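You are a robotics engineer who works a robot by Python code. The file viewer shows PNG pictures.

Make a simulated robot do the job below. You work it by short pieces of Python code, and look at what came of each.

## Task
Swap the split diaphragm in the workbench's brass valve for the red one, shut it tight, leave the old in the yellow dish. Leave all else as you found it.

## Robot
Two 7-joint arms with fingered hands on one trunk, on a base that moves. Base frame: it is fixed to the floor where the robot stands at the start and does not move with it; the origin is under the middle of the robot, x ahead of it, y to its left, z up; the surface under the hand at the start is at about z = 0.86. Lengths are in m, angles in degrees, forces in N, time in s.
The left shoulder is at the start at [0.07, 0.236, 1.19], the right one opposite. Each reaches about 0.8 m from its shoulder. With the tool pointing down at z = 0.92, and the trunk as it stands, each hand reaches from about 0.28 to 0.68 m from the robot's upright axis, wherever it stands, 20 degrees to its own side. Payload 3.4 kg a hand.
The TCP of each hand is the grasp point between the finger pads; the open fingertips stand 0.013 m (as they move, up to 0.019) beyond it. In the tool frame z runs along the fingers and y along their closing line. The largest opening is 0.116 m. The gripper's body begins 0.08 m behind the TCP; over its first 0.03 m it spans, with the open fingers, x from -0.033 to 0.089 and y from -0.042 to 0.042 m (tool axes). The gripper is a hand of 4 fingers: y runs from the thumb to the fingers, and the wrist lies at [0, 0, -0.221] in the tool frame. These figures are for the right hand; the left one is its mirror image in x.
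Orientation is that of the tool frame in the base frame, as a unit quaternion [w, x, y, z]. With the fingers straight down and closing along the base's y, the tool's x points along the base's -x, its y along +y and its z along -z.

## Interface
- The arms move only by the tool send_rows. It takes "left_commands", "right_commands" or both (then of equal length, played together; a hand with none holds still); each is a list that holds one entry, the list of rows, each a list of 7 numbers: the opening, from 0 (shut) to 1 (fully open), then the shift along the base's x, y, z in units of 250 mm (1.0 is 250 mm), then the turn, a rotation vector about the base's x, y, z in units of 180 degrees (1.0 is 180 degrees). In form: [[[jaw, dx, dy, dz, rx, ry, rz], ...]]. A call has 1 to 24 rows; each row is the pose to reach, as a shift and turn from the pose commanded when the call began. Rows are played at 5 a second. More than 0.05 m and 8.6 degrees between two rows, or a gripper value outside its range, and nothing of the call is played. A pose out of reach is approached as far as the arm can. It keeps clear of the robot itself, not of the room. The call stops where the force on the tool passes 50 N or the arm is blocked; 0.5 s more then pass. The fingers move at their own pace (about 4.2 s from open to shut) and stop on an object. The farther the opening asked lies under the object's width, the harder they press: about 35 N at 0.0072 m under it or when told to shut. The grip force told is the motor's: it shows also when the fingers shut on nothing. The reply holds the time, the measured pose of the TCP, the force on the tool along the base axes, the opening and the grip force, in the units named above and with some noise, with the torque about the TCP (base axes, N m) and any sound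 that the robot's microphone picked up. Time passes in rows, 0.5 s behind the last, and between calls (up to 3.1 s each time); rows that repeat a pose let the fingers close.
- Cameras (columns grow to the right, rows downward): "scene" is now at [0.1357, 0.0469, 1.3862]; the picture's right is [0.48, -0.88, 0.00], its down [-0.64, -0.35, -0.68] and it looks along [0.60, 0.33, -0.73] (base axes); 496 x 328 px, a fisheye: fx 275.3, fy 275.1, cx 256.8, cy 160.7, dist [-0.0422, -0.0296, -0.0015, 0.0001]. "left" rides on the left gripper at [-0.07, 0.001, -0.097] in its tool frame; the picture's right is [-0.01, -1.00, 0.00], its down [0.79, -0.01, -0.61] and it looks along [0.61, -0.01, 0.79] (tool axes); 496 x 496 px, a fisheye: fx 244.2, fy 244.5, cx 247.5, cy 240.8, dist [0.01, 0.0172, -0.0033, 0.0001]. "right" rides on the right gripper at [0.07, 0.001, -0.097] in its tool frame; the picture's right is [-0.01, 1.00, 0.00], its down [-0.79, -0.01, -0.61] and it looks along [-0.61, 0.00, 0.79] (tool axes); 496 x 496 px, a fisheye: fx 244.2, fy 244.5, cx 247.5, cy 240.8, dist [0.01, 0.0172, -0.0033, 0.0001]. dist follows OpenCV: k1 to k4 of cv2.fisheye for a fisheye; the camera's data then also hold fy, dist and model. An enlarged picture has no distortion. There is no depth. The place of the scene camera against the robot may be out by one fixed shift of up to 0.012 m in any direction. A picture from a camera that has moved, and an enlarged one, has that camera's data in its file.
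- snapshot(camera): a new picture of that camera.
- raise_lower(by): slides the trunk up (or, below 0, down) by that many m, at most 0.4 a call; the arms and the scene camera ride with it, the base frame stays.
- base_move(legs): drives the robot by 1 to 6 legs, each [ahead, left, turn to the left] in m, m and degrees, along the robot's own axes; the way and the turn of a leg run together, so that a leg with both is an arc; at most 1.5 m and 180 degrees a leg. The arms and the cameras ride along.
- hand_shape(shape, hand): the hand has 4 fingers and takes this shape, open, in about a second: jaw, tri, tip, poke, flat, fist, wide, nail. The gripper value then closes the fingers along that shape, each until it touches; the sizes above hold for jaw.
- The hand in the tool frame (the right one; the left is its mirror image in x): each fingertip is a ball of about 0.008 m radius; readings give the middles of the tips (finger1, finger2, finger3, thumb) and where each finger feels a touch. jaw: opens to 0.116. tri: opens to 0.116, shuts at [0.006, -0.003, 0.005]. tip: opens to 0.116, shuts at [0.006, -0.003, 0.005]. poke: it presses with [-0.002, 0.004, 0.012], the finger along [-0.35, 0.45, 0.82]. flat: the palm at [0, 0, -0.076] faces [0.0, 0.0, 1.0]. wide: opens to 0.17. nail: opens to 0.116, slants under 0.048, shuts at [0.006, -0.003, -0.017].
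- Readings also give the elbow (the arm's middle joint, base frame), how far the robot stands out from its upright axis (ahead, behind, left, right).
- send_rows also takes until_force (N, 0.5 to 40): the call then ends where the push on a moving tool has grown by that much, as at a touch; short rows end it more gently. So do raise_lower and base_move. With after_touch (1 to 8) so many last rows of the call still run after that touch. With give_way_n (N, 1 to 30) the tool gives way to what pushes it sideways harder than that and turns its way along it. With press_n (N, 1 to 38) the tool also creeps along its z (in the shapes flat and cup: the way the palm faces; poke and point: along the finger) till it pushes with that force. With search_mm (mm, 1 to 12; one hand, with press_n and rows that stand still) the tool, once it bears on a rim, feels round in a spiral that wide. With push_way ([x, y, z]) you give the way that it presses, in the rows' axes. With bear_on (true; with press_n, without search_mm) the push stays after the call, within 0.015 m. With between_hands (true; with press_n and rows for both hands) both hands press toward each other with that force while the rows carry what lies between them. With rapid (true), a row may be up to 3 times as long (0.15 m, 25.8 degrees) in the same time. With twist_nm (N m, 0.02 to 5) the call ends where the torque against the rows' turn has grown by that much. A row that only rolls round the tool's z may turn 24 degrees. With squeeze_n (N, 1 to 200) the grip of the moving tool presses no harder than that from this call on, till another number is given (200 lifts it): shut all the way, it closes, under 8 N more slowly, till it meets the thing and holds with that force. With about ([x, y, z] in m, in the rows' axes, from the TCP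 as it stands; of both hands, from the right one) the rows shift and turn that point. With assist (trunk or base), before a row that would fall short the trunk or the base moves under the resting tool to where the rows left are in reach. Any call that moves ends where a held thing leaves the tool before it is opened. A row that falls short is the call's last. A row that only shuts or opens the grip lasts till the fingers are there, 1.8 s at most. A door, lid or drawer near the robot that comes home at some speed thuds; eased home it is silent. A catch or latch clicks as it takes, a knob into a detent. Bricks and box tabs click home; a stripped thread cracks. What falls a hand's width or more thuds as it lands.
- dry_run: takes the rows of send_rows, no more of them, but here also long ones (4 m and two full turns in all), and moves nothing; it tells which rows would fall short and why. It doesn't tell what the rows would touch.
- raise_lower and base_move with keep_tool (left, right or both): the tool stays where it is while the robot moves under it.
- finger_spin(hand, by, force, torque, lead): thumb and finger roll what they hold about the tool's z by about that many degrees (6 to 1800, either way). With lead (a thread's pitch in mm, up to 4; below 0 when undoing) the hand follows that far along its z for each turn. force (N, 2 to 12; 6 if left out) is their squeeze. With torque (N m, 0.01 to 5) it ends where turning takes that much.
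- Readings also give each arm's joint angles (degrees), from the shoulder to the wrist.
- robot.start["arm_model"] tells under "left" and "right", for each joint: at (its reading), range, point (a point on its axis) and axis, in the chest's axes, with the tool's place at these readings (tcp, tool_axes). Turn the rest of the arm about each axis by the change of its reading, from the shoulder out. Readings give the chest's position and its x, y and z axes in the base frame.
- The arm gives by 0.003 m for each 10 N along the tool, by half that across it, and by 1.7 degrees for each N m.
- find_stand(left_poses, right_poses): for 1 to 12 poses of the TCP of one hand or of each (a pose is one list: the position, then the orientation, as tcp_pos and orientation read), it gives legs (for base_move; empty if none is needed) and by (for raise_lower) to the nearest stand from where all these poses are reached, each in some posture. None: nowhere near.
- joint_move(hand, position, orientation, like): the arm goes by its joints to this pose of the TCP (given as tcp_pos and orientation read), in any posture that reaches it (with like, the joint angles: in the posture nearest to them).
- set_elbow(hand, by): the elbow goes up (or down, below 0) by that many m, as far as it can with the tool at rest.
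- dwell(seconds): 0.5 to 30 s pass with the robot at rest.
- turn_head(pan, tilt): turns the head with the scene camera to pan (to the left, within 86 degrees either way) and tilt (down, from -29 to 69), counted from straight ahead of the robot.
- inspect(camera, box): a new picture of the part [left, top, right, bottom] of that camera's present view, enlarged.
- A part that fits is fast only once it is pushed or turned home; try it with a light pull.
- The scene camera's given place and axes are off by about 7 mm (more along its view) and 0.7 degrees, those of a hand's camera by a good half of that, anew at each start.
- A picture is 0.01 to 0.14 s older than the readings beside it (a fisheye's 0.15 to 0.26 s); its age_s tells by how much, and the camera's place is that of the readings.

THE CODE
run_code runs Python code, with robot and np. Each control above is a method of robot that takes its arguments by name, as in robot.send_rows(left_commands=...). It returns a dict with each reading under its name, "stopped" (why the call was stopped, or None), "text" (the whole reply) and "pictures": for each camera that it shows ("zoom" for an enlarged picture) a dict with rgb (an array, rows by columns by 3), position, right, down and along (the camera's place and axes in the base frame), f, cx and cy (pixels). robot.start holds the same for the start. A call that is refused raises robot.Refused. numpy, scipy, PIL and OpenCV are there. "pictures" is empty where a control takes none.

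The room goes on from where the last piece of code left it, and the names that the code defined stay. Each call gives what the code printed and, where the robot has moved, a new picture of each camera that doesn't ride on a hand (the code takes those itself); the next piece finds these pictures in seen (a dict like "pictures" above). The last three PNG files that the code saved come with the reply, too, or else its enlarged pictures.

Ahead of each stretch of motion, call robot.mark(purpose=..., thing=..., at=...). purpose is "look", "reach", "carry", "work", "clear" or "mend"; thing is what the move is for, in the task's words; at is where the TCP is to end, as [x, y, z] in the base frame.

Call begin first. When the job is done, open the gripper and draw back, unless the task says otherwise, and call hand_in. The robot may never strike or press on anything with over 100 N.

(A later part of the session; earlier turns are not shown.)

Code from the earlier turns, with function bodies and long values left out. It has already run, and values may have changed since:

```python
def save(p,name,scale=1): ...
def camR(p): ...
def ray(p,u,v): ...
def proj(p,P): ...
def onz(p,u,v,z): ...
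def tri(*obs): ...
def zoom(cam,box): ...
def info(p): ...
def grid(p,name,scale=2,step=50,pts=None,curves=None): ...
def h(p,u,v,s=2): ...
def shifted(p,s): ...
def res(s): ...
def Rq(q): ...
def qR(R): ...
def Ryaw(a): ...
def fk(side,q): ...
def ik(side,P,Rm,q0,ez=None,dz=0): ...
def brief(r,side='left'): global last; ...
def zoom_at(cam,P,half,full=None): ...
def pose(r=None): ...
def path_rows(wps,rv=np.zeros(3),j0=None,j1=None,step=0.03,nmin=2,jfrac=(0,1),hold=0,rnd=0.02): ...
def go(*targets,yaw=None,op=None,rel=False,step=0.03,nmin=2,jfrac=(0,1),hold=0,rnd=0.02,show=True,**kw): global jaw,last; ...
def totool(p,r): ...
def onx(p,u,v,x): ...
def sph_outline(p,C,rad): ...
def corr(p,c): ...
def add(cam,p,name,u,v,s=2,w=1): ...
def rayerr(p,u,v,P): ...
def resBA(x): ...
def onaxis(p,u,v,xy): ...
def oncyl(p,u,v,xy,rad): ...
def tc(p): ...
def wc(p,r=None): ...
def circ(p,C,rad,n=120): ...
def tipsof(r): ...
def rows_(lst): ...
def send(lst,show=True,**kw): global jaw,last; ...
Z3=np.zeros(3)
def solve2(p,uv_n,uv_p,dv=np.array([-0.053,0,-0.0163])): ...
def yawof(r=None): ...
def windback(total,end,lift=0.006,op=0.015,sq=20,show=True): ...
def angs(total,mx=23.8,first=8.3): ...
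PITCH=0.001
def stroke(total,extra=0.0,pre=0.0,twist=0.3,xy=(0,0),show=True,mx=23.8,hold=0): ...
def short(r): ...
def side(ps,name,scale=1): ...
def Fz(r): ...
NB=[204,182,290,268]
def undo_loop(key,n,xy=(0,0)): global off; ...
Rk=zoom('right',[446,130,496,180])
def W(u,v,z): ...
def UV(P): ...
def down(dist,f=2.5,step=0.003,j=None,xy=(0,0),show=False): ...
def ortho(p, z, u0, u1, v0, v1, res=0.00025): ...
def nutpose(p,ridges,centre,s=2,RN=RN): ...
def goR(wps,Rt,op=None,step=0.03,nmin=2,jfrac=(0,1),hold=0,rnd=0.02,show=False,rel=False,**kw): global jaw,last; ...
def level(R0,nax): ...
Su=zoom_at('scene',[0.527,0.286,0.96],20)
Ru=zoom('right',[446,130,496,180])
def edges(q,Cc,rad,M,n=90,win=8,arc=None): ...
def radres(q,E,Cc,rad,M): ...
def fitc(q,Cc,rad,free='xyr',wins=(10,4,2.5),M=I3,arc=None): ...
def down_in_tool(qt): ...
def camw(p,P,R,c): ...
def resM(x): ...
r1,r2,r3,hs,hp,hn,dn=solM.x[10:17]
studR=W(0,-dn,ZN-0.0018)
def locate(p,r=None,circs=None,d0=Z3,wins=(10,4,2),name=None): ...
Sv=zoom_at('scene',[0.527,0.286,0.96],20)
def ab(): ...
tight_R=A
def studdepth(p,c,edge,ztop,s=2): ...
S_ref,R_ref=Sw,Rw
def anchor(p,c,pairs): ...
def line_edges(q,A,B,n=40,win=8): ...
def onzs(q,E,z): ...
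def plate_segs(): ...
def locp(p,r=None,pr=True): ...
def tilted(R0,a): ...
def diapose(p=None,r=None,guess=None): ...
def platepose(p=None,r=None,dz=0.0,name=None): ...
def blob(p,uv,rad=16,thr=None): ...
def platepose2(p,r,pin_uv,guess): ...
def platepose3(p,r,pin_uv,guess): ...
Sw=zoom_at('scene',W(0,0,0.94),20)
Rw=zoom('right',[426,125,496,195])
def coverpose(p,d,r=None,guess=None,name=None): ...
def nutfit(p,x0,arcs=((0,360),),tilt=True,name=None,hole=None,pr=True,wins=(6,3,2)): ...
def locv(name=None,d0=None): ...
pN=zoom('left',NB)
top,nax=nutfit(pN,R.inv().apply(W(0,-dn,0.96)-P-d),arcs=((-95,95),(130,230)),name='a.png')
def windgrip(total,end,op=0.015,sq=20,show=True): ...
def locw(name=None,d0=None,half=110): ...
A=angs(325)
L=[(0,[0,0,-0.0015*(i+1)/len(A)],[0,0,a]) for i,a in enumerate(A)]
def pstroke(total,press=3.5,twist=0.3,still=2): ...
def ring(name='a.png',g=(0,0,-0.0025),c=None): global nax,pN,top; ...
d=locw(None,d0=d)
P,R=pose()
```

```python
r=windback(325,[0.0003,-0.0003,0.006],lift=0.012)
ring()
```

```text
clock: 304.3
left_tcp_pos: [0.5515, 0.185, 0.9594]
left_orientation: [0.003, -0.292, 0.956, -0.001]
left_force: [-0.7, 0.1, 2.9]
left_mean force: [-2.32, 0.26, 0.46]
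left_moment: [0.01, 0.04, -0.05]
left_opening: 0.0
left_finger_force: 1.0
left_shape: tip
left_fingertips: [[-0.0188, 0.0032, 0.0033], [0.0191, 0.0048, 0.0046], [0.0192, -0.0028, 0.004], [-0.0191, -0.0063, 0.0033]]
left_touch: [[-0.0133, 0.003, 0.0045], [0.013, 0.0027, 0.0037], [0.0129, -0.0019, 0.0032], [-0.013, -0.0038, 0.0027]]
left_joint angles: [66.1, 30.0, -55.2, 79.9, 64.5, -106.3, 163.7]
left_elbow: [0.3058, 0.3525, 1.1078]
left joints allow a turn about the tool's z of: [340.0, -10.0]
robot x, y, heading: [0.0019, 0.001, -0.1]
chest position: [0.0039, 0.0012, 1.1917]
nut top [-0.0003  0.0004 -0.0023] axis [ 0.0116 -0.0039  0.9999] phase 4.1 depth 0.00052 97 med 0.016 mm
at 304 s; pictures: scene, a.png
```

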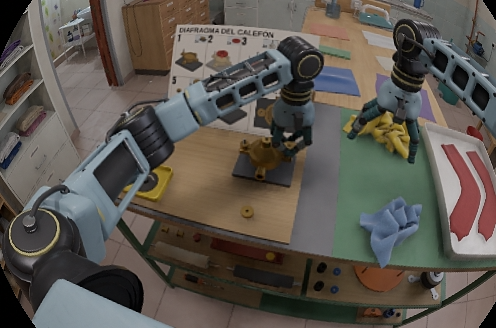

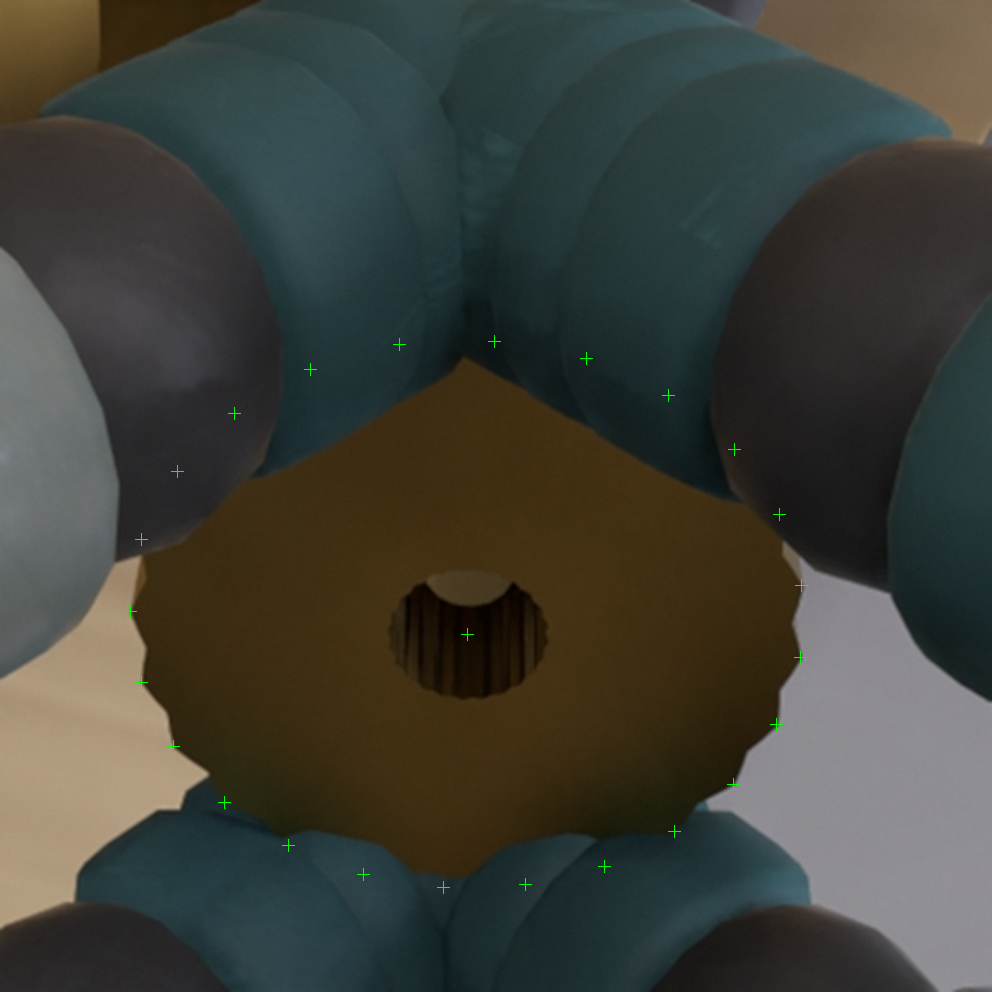

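```python
print('stud depth',studdepth(pN,(468,634),(469,606),top[2]))
r=stroke(-325,pre=-0.0003,twist=0.3,show=False); short(r)
ring('a.png',g=top); p1=pN; t1=top.copy()
if r['stopped'] is None:
    r=windback(325,[0,0,0.0002],lift=0.007,show=False); short(r)
    ring('b.png')
```

```text
stud depth 0.004794507645690515
308.0 [0.5493 0.1845 0.957 ] yaw 68.7 j7 -158.2 F [-3.4, -1.5, 0.7] M [0.02, 0.02, 0.03] op 0.0 19.4 stop: None []
nut top [-0.0003 -0.0001 -0.0023] axis [ 0.0105 -0.0099  0.9999] phase 1.8 depth 0.00052 121 med 0.011 mm
314.0 [0.5501 0.1857 0.9562] yaw 34.0 j7 164.0 F [-1.59, 0.49, 0.12] M [0.03, -0.02, -0.06] op 0.0015 0.1 stop: None []
nut top [-0.0004 -0.0007 -0.0028] axis [0.0113 0.0023 0.9999] phase 1.9 depth 0.00051 108 med 0.023 mm
at 314 s; pictures: scene, a.png, b.png
```

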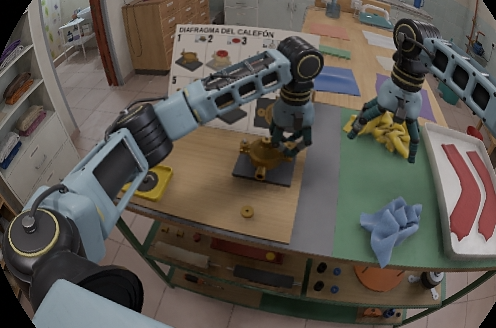

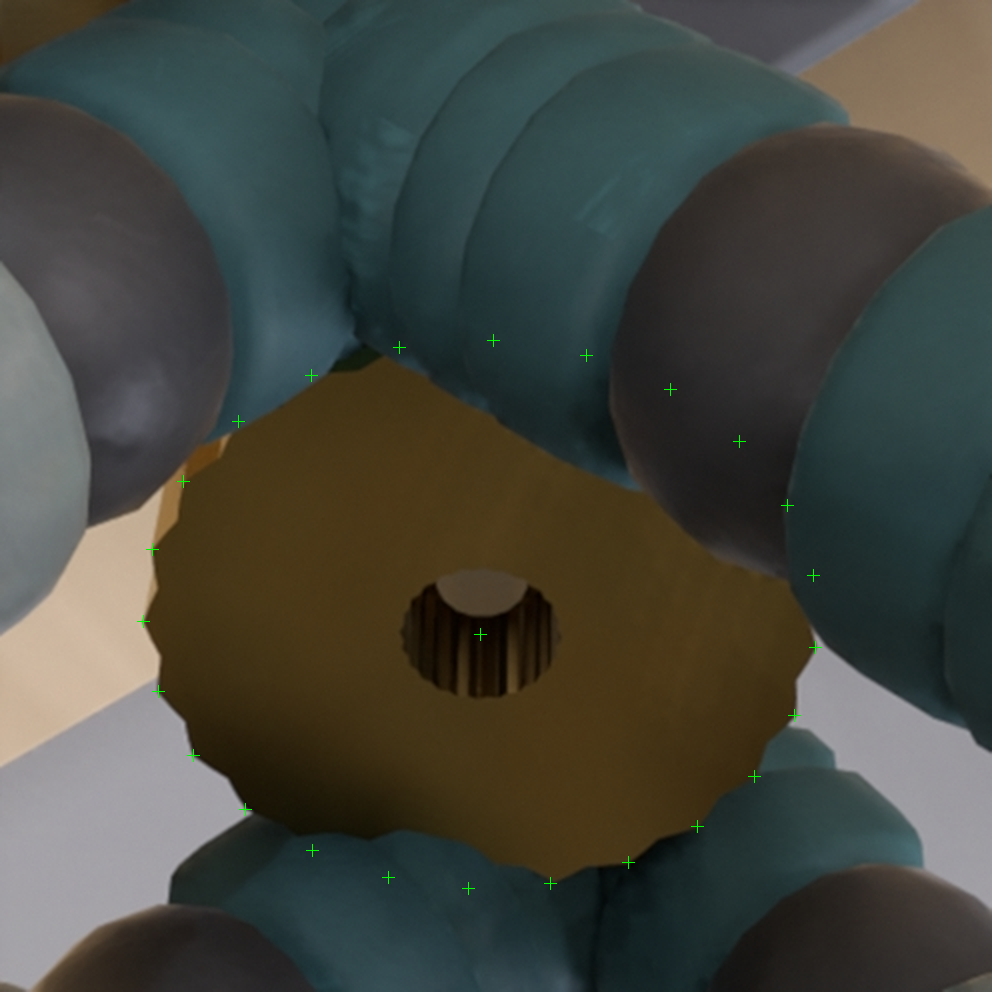

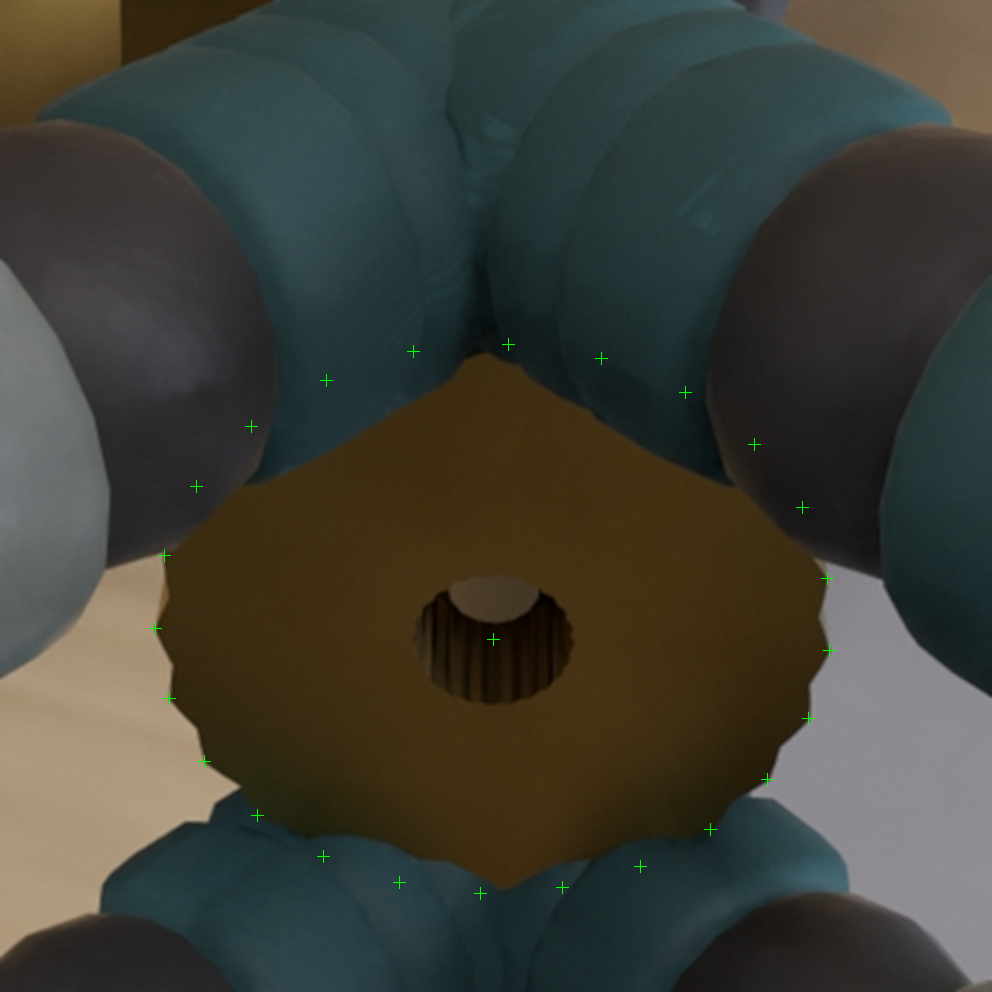

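```python
print('stud depth',studdepth(pN,(493,640),(494,623),top[2]))
r=stroke(-325,pre=-0.0002,twist=0.3,xy=(-0.0003,-0.0001),show=False); short(r)
ring('a.png',g=top); p1=pN; t1=top.copy()
if r['stopped'] is None:
    r=windback(325,[0,0,0.0003],lift=0.007,show=False); short(r)
    ring('b.png')
```

```text
stud depth 0.003940076660012318
317.6 [0.5516 0.1842 0.9564] yaw 69.0 j7 -157.8 F [0.5, -1.8, -0.6] M [0.02, 0.01, 0.0] op 0.0 19.5 stop: None []
nut top [-0.0004  0.0001 -0.0026] axis [ 0.0055 -0.0108  0.9999] phase 1.8 depth 0.00053 136 med 0.011 mm
323.7 [0.551  0.1864 0.9573] yaw 33.9 j7 164.1 F [-1.49, -0.14, 0.79] M [-0.03, 0.04, -0.03] op 0.0 11.1 stop: None []
nut top [-0.0003 -0.0005 -0.0016] axis [0.0048 0.0019 1.    ] phase 2.3 depth 0.00051 111 med 0.014 mm
at 324 s; pictures: scene, a.png, b.png
```

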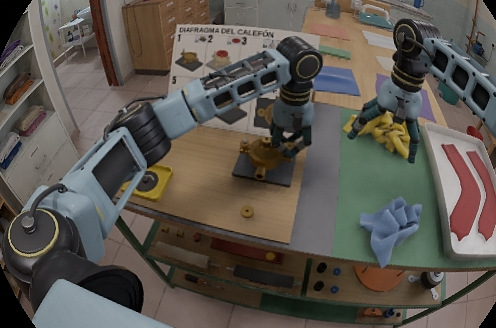

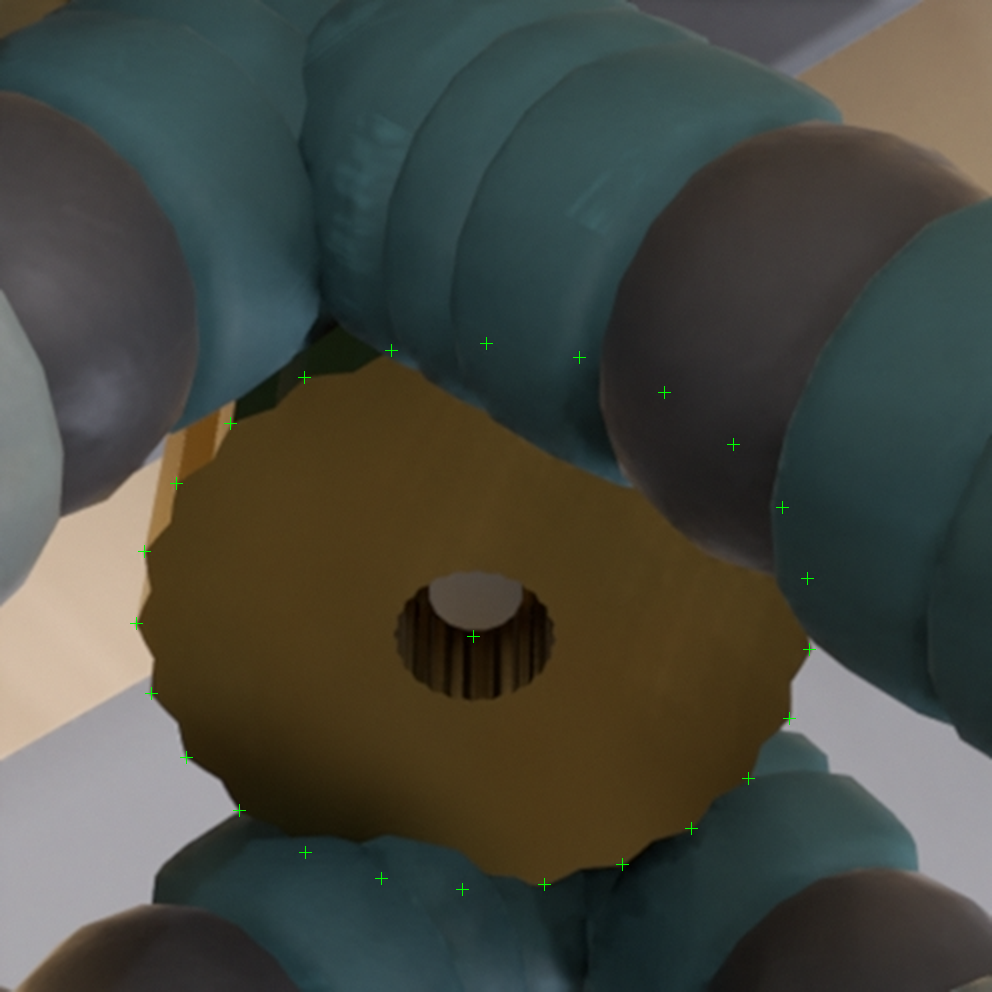

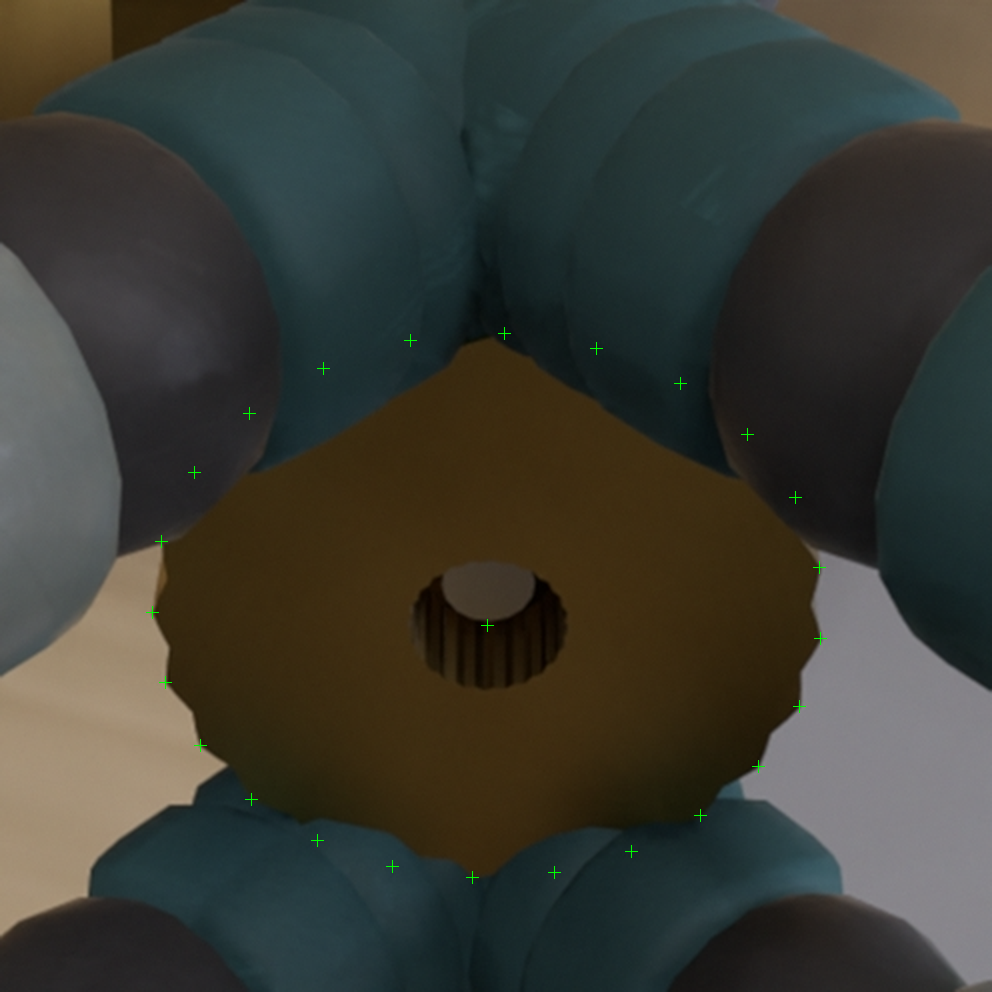

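```python
print('stud depth',studdepth(pN,(488,625),(489,621),top[2]))
r=stroke(-325,pre=-0.0002,twist=0.25,xy=(0,-0.0001),show=False); short(r)
ring('a.png',g=top); p1=pN; t1=top.copy()
if r['stopped'] is None:
    r=windback(325,[0,0,-0.0003],lift=0.007,show=False); short(r)
    ring('b.png')
```

```text
stud depth 0.003005843252423838
327.6 [0.5508 0.1856 0.955 ] yaw 69.2 j7 -157.4 F [-1.4, -0.8, 0.6] M [0.04, 0.01, 0.04] op 0.0 20.1 stop: None []
nut top [-0.0005 -0.0003 -0.0024] axis [ 0.0049 -0.0071  1.    ] phase 1.6 depth 0.00052 129 med 0.013 mm
333.6 [0.5505 0.1841 0.956 ] yaw 34.0 j7 164.3 F [-2.68, -0.18, 0.67] M [-0.01, 0.09, 0.02] op 0.0 20.3 stop: None []
nut top [-0.0003  0.0004 -0.0023] axis [0.005  0.0004 1.    ] phase 2.4 depth 0.00052 138 med 0.016 mm
at 334 s; pictures: scene, a.png, b.png
```

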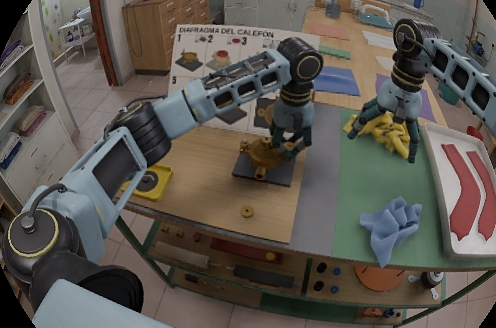

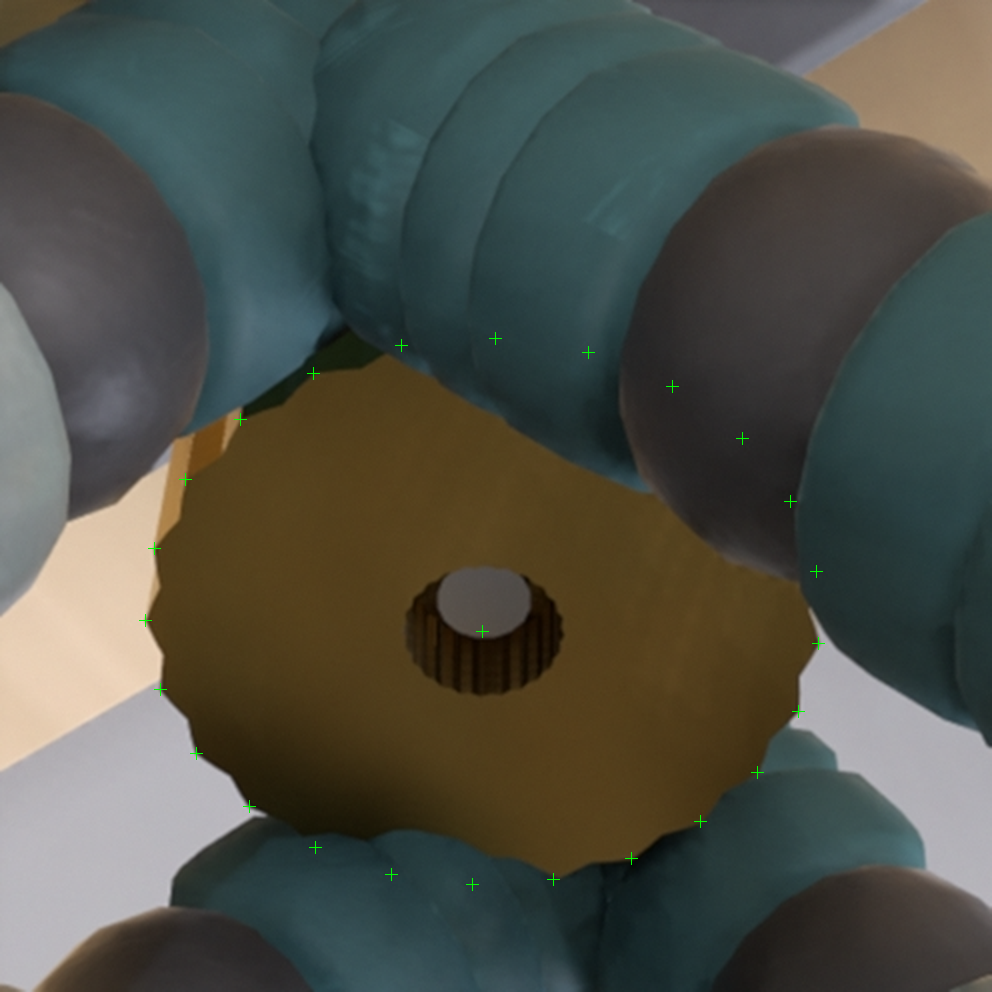

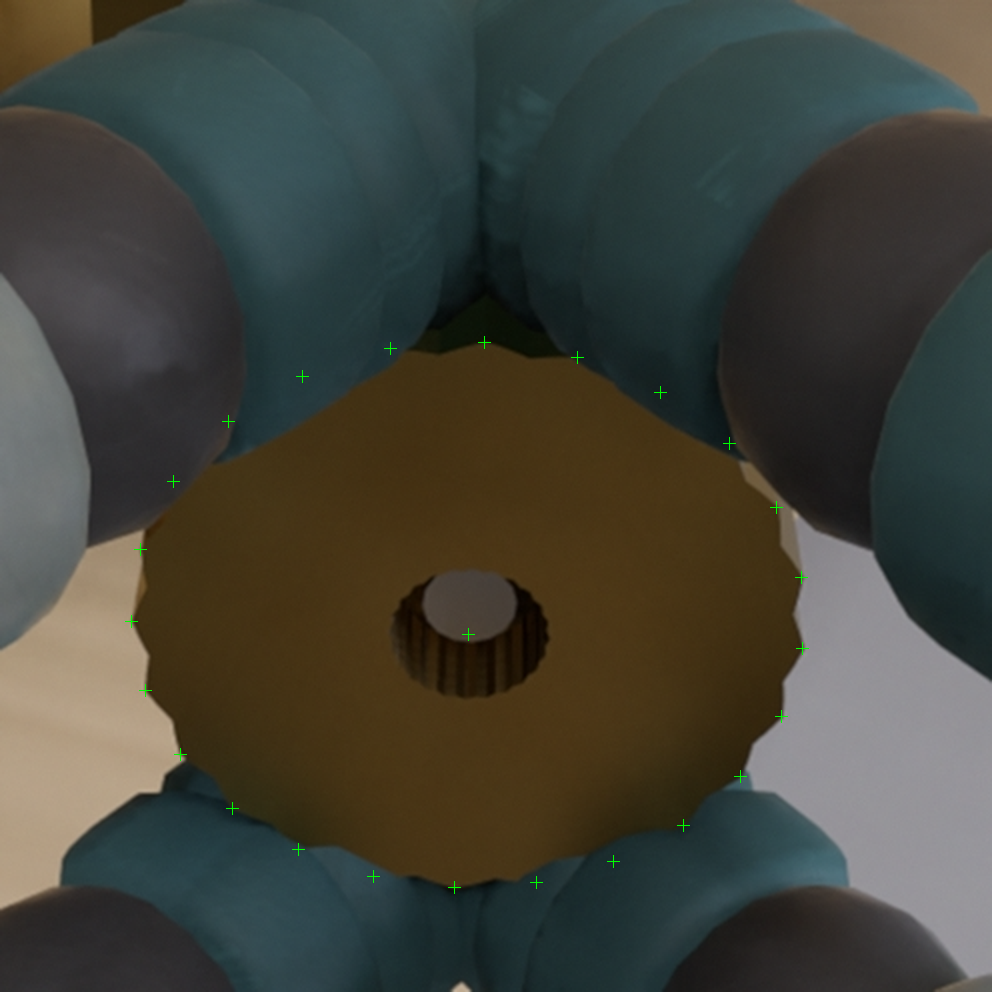

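```python
print('stud depth',studdepth(pN,(469,634),(470,642),top[2]))
tt,_=nutfit(tight_R,(0,0,-0.0028),arcs=((-100,100),(150,210)),wins=(12,5,2.5)); print('ref depth',studdepth(tight_R,(491,644),(492,656),tt[2]))
A=[-8.3,-26,-44,-60]+[-60-7*i for i in range(1,21)]
L=[(0,[-0.0002,0,-0.0002+PITCH*a/360],[0,0,a]) for a in A]
r=send(L,twist_nm=0.22); short(r)
ring('a.png',g=top)
grid(zoom_at('scene',W(0,-dn,0.96),22),'b.png')
```

```text
stud depth 0.002094312272400306
nut top [-0.0004 -0.0006 -0.0031] axis [-0.0026 -0.0107  0.9999] phase 14.8 depth 0.00053 110 med 0.012 mm
ref depth 0.0017897417957812526
clock: 339.4
left_tcp_pos: [0.5521, 0.1845, 0.9536]
left_orientation: [0.0, 0.992, 0.125, -0.005]
left_force: [2.7, -1.2, 0.0]
left_moment: [-0.02, -0.04, 0.1]
left_opening: 0.0
left_finger_force: 19.6
left_shape: tip
left_fingertips: [[-0.0193, 0.0083, 0.0057], [0.0193, -0.0013, 0.0011], [0.0196, -0.0062, 0.0063], [-0.0203, -0.0002, -0.0001]]
left_touch: [-, [0.0159, -0.0017, 0.0019], -, -]
left_joint angles: [76.2, 34.1, -72.0, 79.2, 77.0, -97.7, -33.2]
left_elbow: [0.3068, 0.3685, 1.1419]
left joints allow a turn about the tool's z of: [140.0, -210.0]
robot x, y, heading: [0.0019, 0.001, -0.1]
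chest position: [0.0056, -0.0, 1.1929]
339.4 [0.5521 0.1845 0.9536] yaw -165.6 j7 -33.2 F [2.7, -1.2, 0.0] M [-0.02, -0.04, 0.1] op 0.0 19.6 stop: None []
nut top [-0.0007  0.0002 -0.0043] axis [ 0.0127 -0.0084  0.9999] phase 8.6 depth 0.00054 123 med 0.009 mm
at 339 s; pictures: scene, a.png, b.png
```

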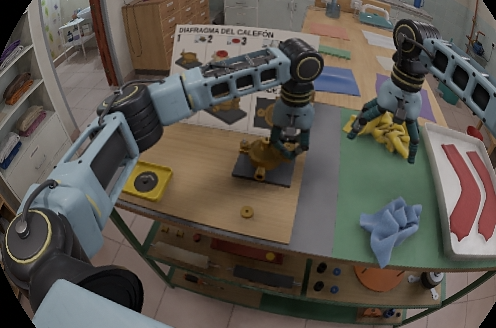

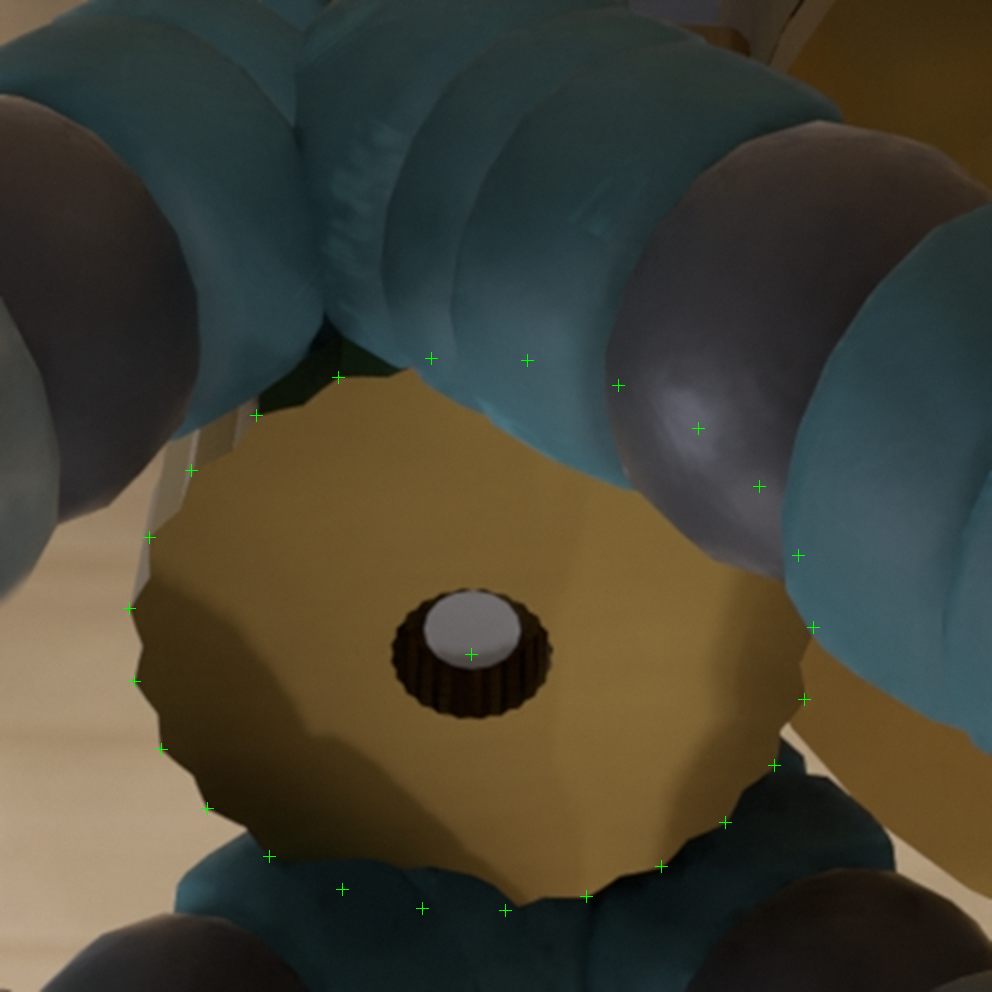

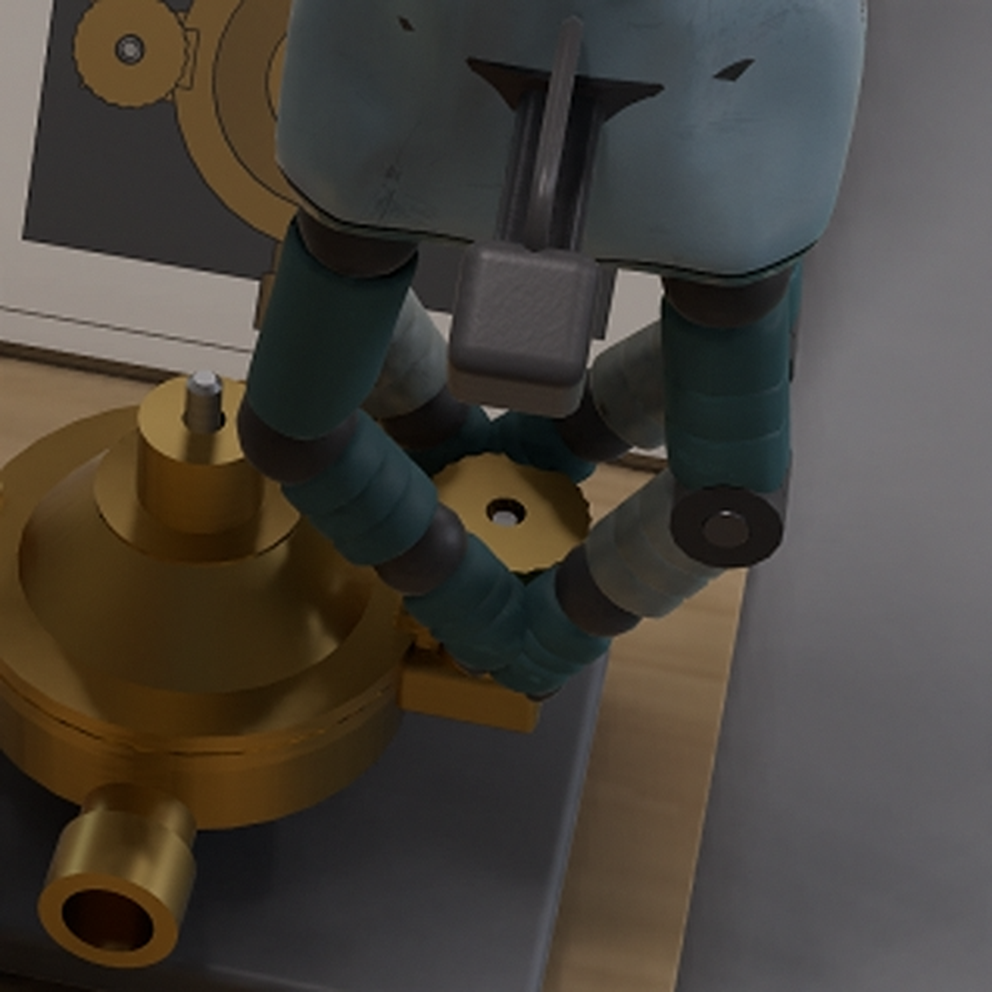

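```python
def sdepth(p,top,g=0.0018,name=None):
    q=tc(p)
    xh,nh,eh=fitc(q,np.array(top),0.0033,free='xyr',wins=(4,2,1.5),arc=(-120,120))
    xs,ns,es=fitc(q,np.array(top)+[0,0,g],0.00198,free='yzr',wins=(5,2.5,1.5),arc=(-130,130))
    print('hole off %.3f r %.3f | depth %.3f r %.3f'%((xh[0]-top[0])*1e3,xh[3]*1e3,(xs[2]-top[2])*1e3,xs[3]*1e3),nh,ns,eh,es)
    return xs[2]-top[2]
print(studdepth(pN,(471,654),(472,669),top[2]))
sdepth(pN,top); sdepth(tight_R,tt); sdepth(p1,t1,0.0021)
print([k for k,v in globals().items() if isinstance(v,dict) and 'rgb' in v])
u,v=proj(wc(robot.snapshot(camera='left')['pictures']['left']),pose()[0]+pose()[1].apply(top))
grid(zoom('right',[426,125,496,195]),'b.png')
```

```text
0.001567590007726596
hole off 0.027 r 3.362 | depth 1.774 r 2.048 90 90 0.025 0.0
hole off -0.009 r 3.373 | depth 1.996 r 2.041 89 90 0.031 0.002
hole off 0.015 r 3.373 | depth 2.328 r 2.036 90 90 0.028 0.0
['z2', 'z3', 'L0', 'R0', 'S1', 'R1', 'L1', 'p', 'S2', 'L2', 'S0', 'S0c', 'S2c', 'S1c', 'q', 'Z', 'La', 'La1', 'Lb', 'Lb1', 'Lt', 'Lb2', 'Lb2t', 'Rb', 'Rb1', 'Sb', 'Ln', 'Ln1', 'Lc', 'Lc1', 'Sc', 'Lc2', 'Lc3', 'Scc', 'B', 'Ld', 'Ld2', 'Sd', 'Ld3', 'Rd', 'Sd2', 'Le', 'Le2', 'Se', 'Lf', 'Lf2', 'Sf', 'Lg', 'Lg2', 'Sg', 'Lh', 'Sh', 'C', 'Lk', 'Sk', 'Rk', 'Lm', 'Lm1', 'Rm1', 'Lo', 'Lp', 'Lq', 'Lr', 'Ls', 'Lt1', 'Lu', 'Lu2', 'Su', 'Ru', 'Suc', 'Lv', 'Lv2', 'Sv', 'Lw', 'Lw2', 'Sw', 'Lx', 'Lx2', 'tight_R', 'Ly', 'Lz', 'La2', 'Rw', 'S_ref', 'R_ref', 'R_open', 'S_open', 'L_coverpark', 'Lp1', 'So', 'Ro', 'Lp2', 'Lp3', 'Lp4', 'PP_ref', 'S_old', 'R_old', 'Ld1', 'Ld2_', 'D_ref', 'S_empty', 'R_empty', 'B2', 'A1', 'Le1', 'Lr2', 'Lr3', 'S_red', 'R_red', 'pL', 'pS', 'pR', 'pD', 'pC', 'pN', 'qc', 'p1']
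at 339 s; pictures: b.png
```

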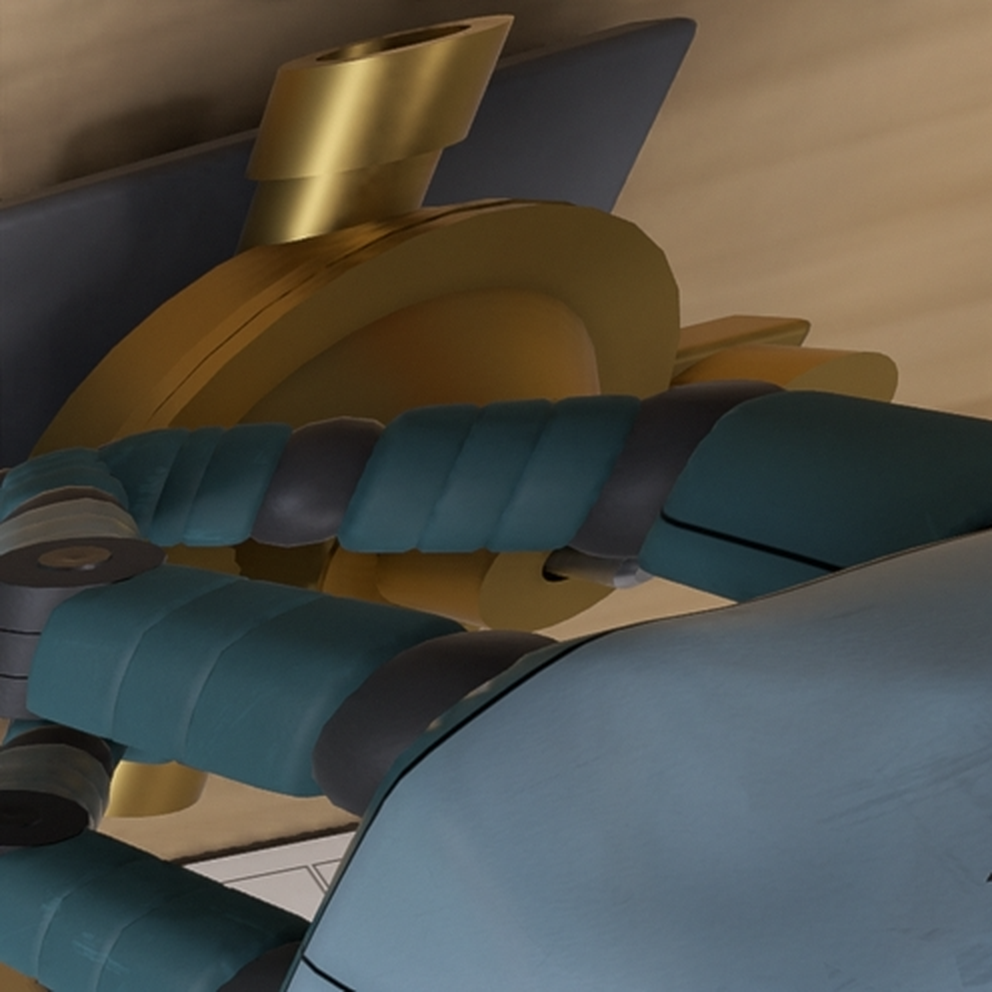

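```python
pS=zoom_at('scene',W(0,0,0.94),40); grid(pS,'a.png')
grid(S_ref,'b.png')
pR=zoom('right',[426,125,496,195]); side([pR,R_ref],'c.png',1.5)
```

```text
at 339 s; pictures: a.png, b.png, c.png
```

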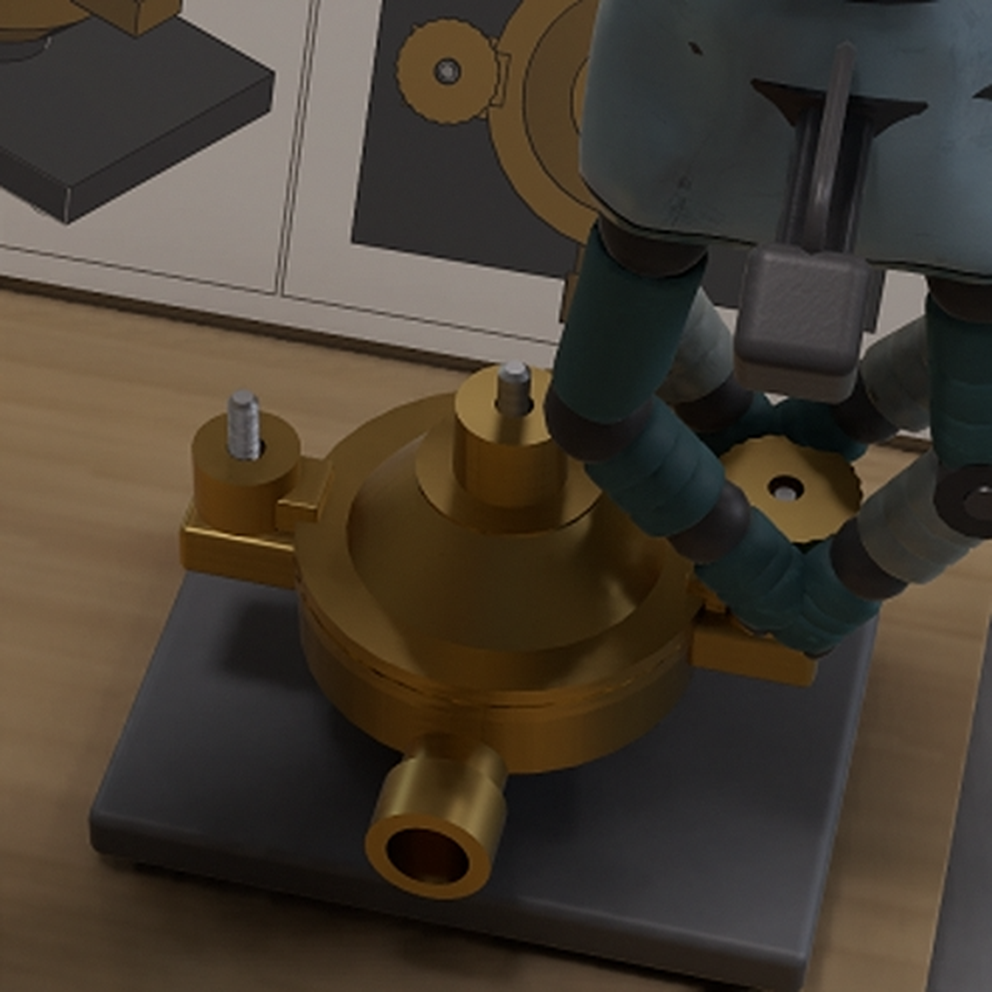

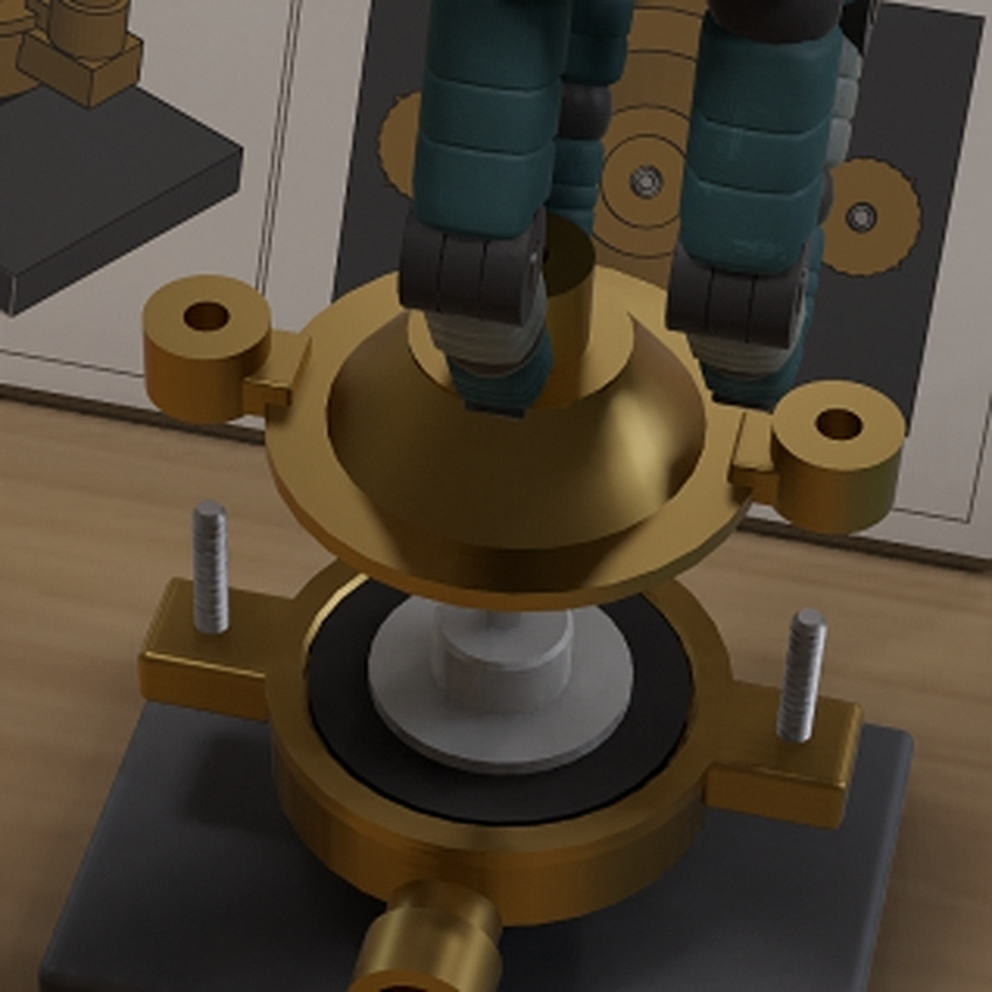

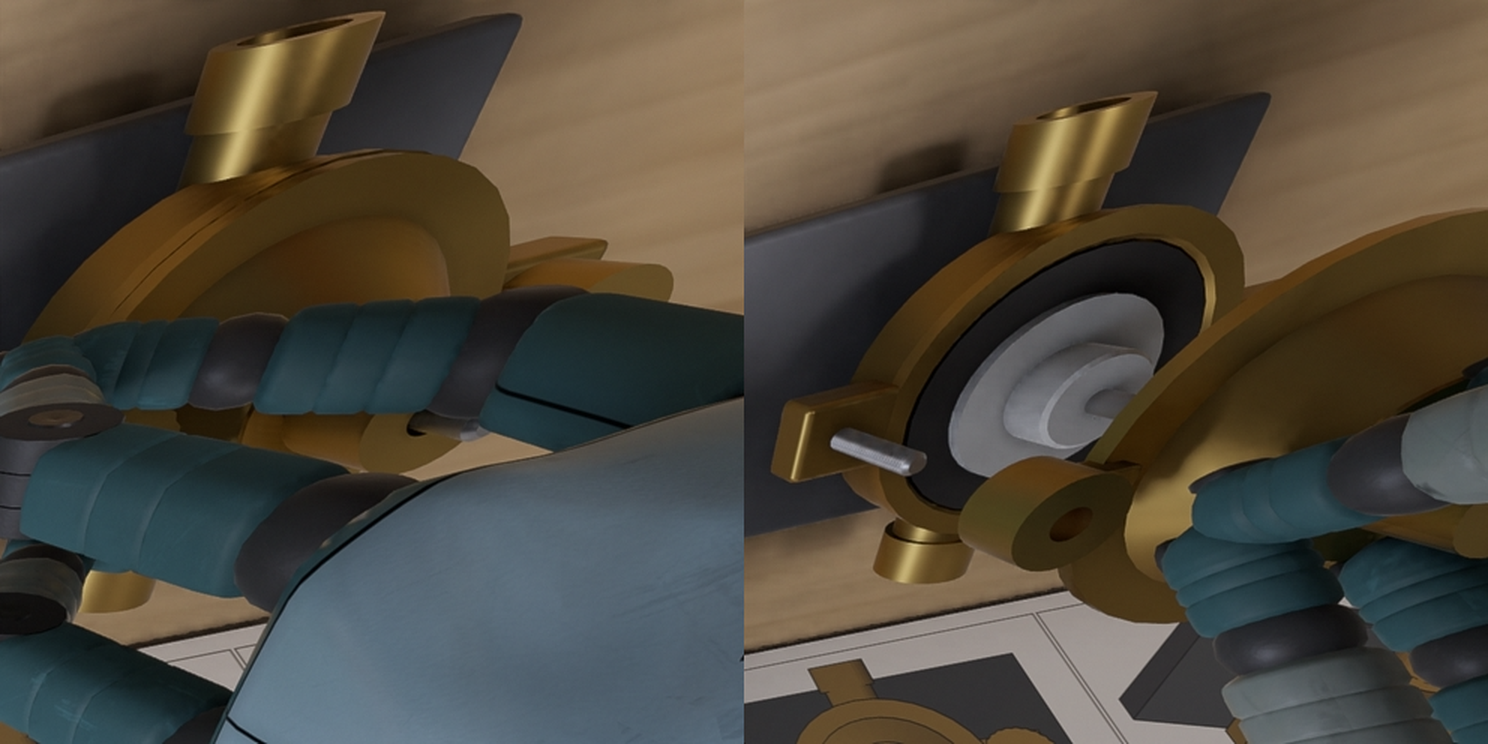

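```python
side([Su,Sv,Sw],'a.png',1.2); side([Ru,Rw,Rk],'b.png',1.2)
full=robot.snapshot(camera='left')['pictures']['left']; grid(full,'c.png')
```

```text
at 339 s; pictures: a.png, b.png, c.png
```

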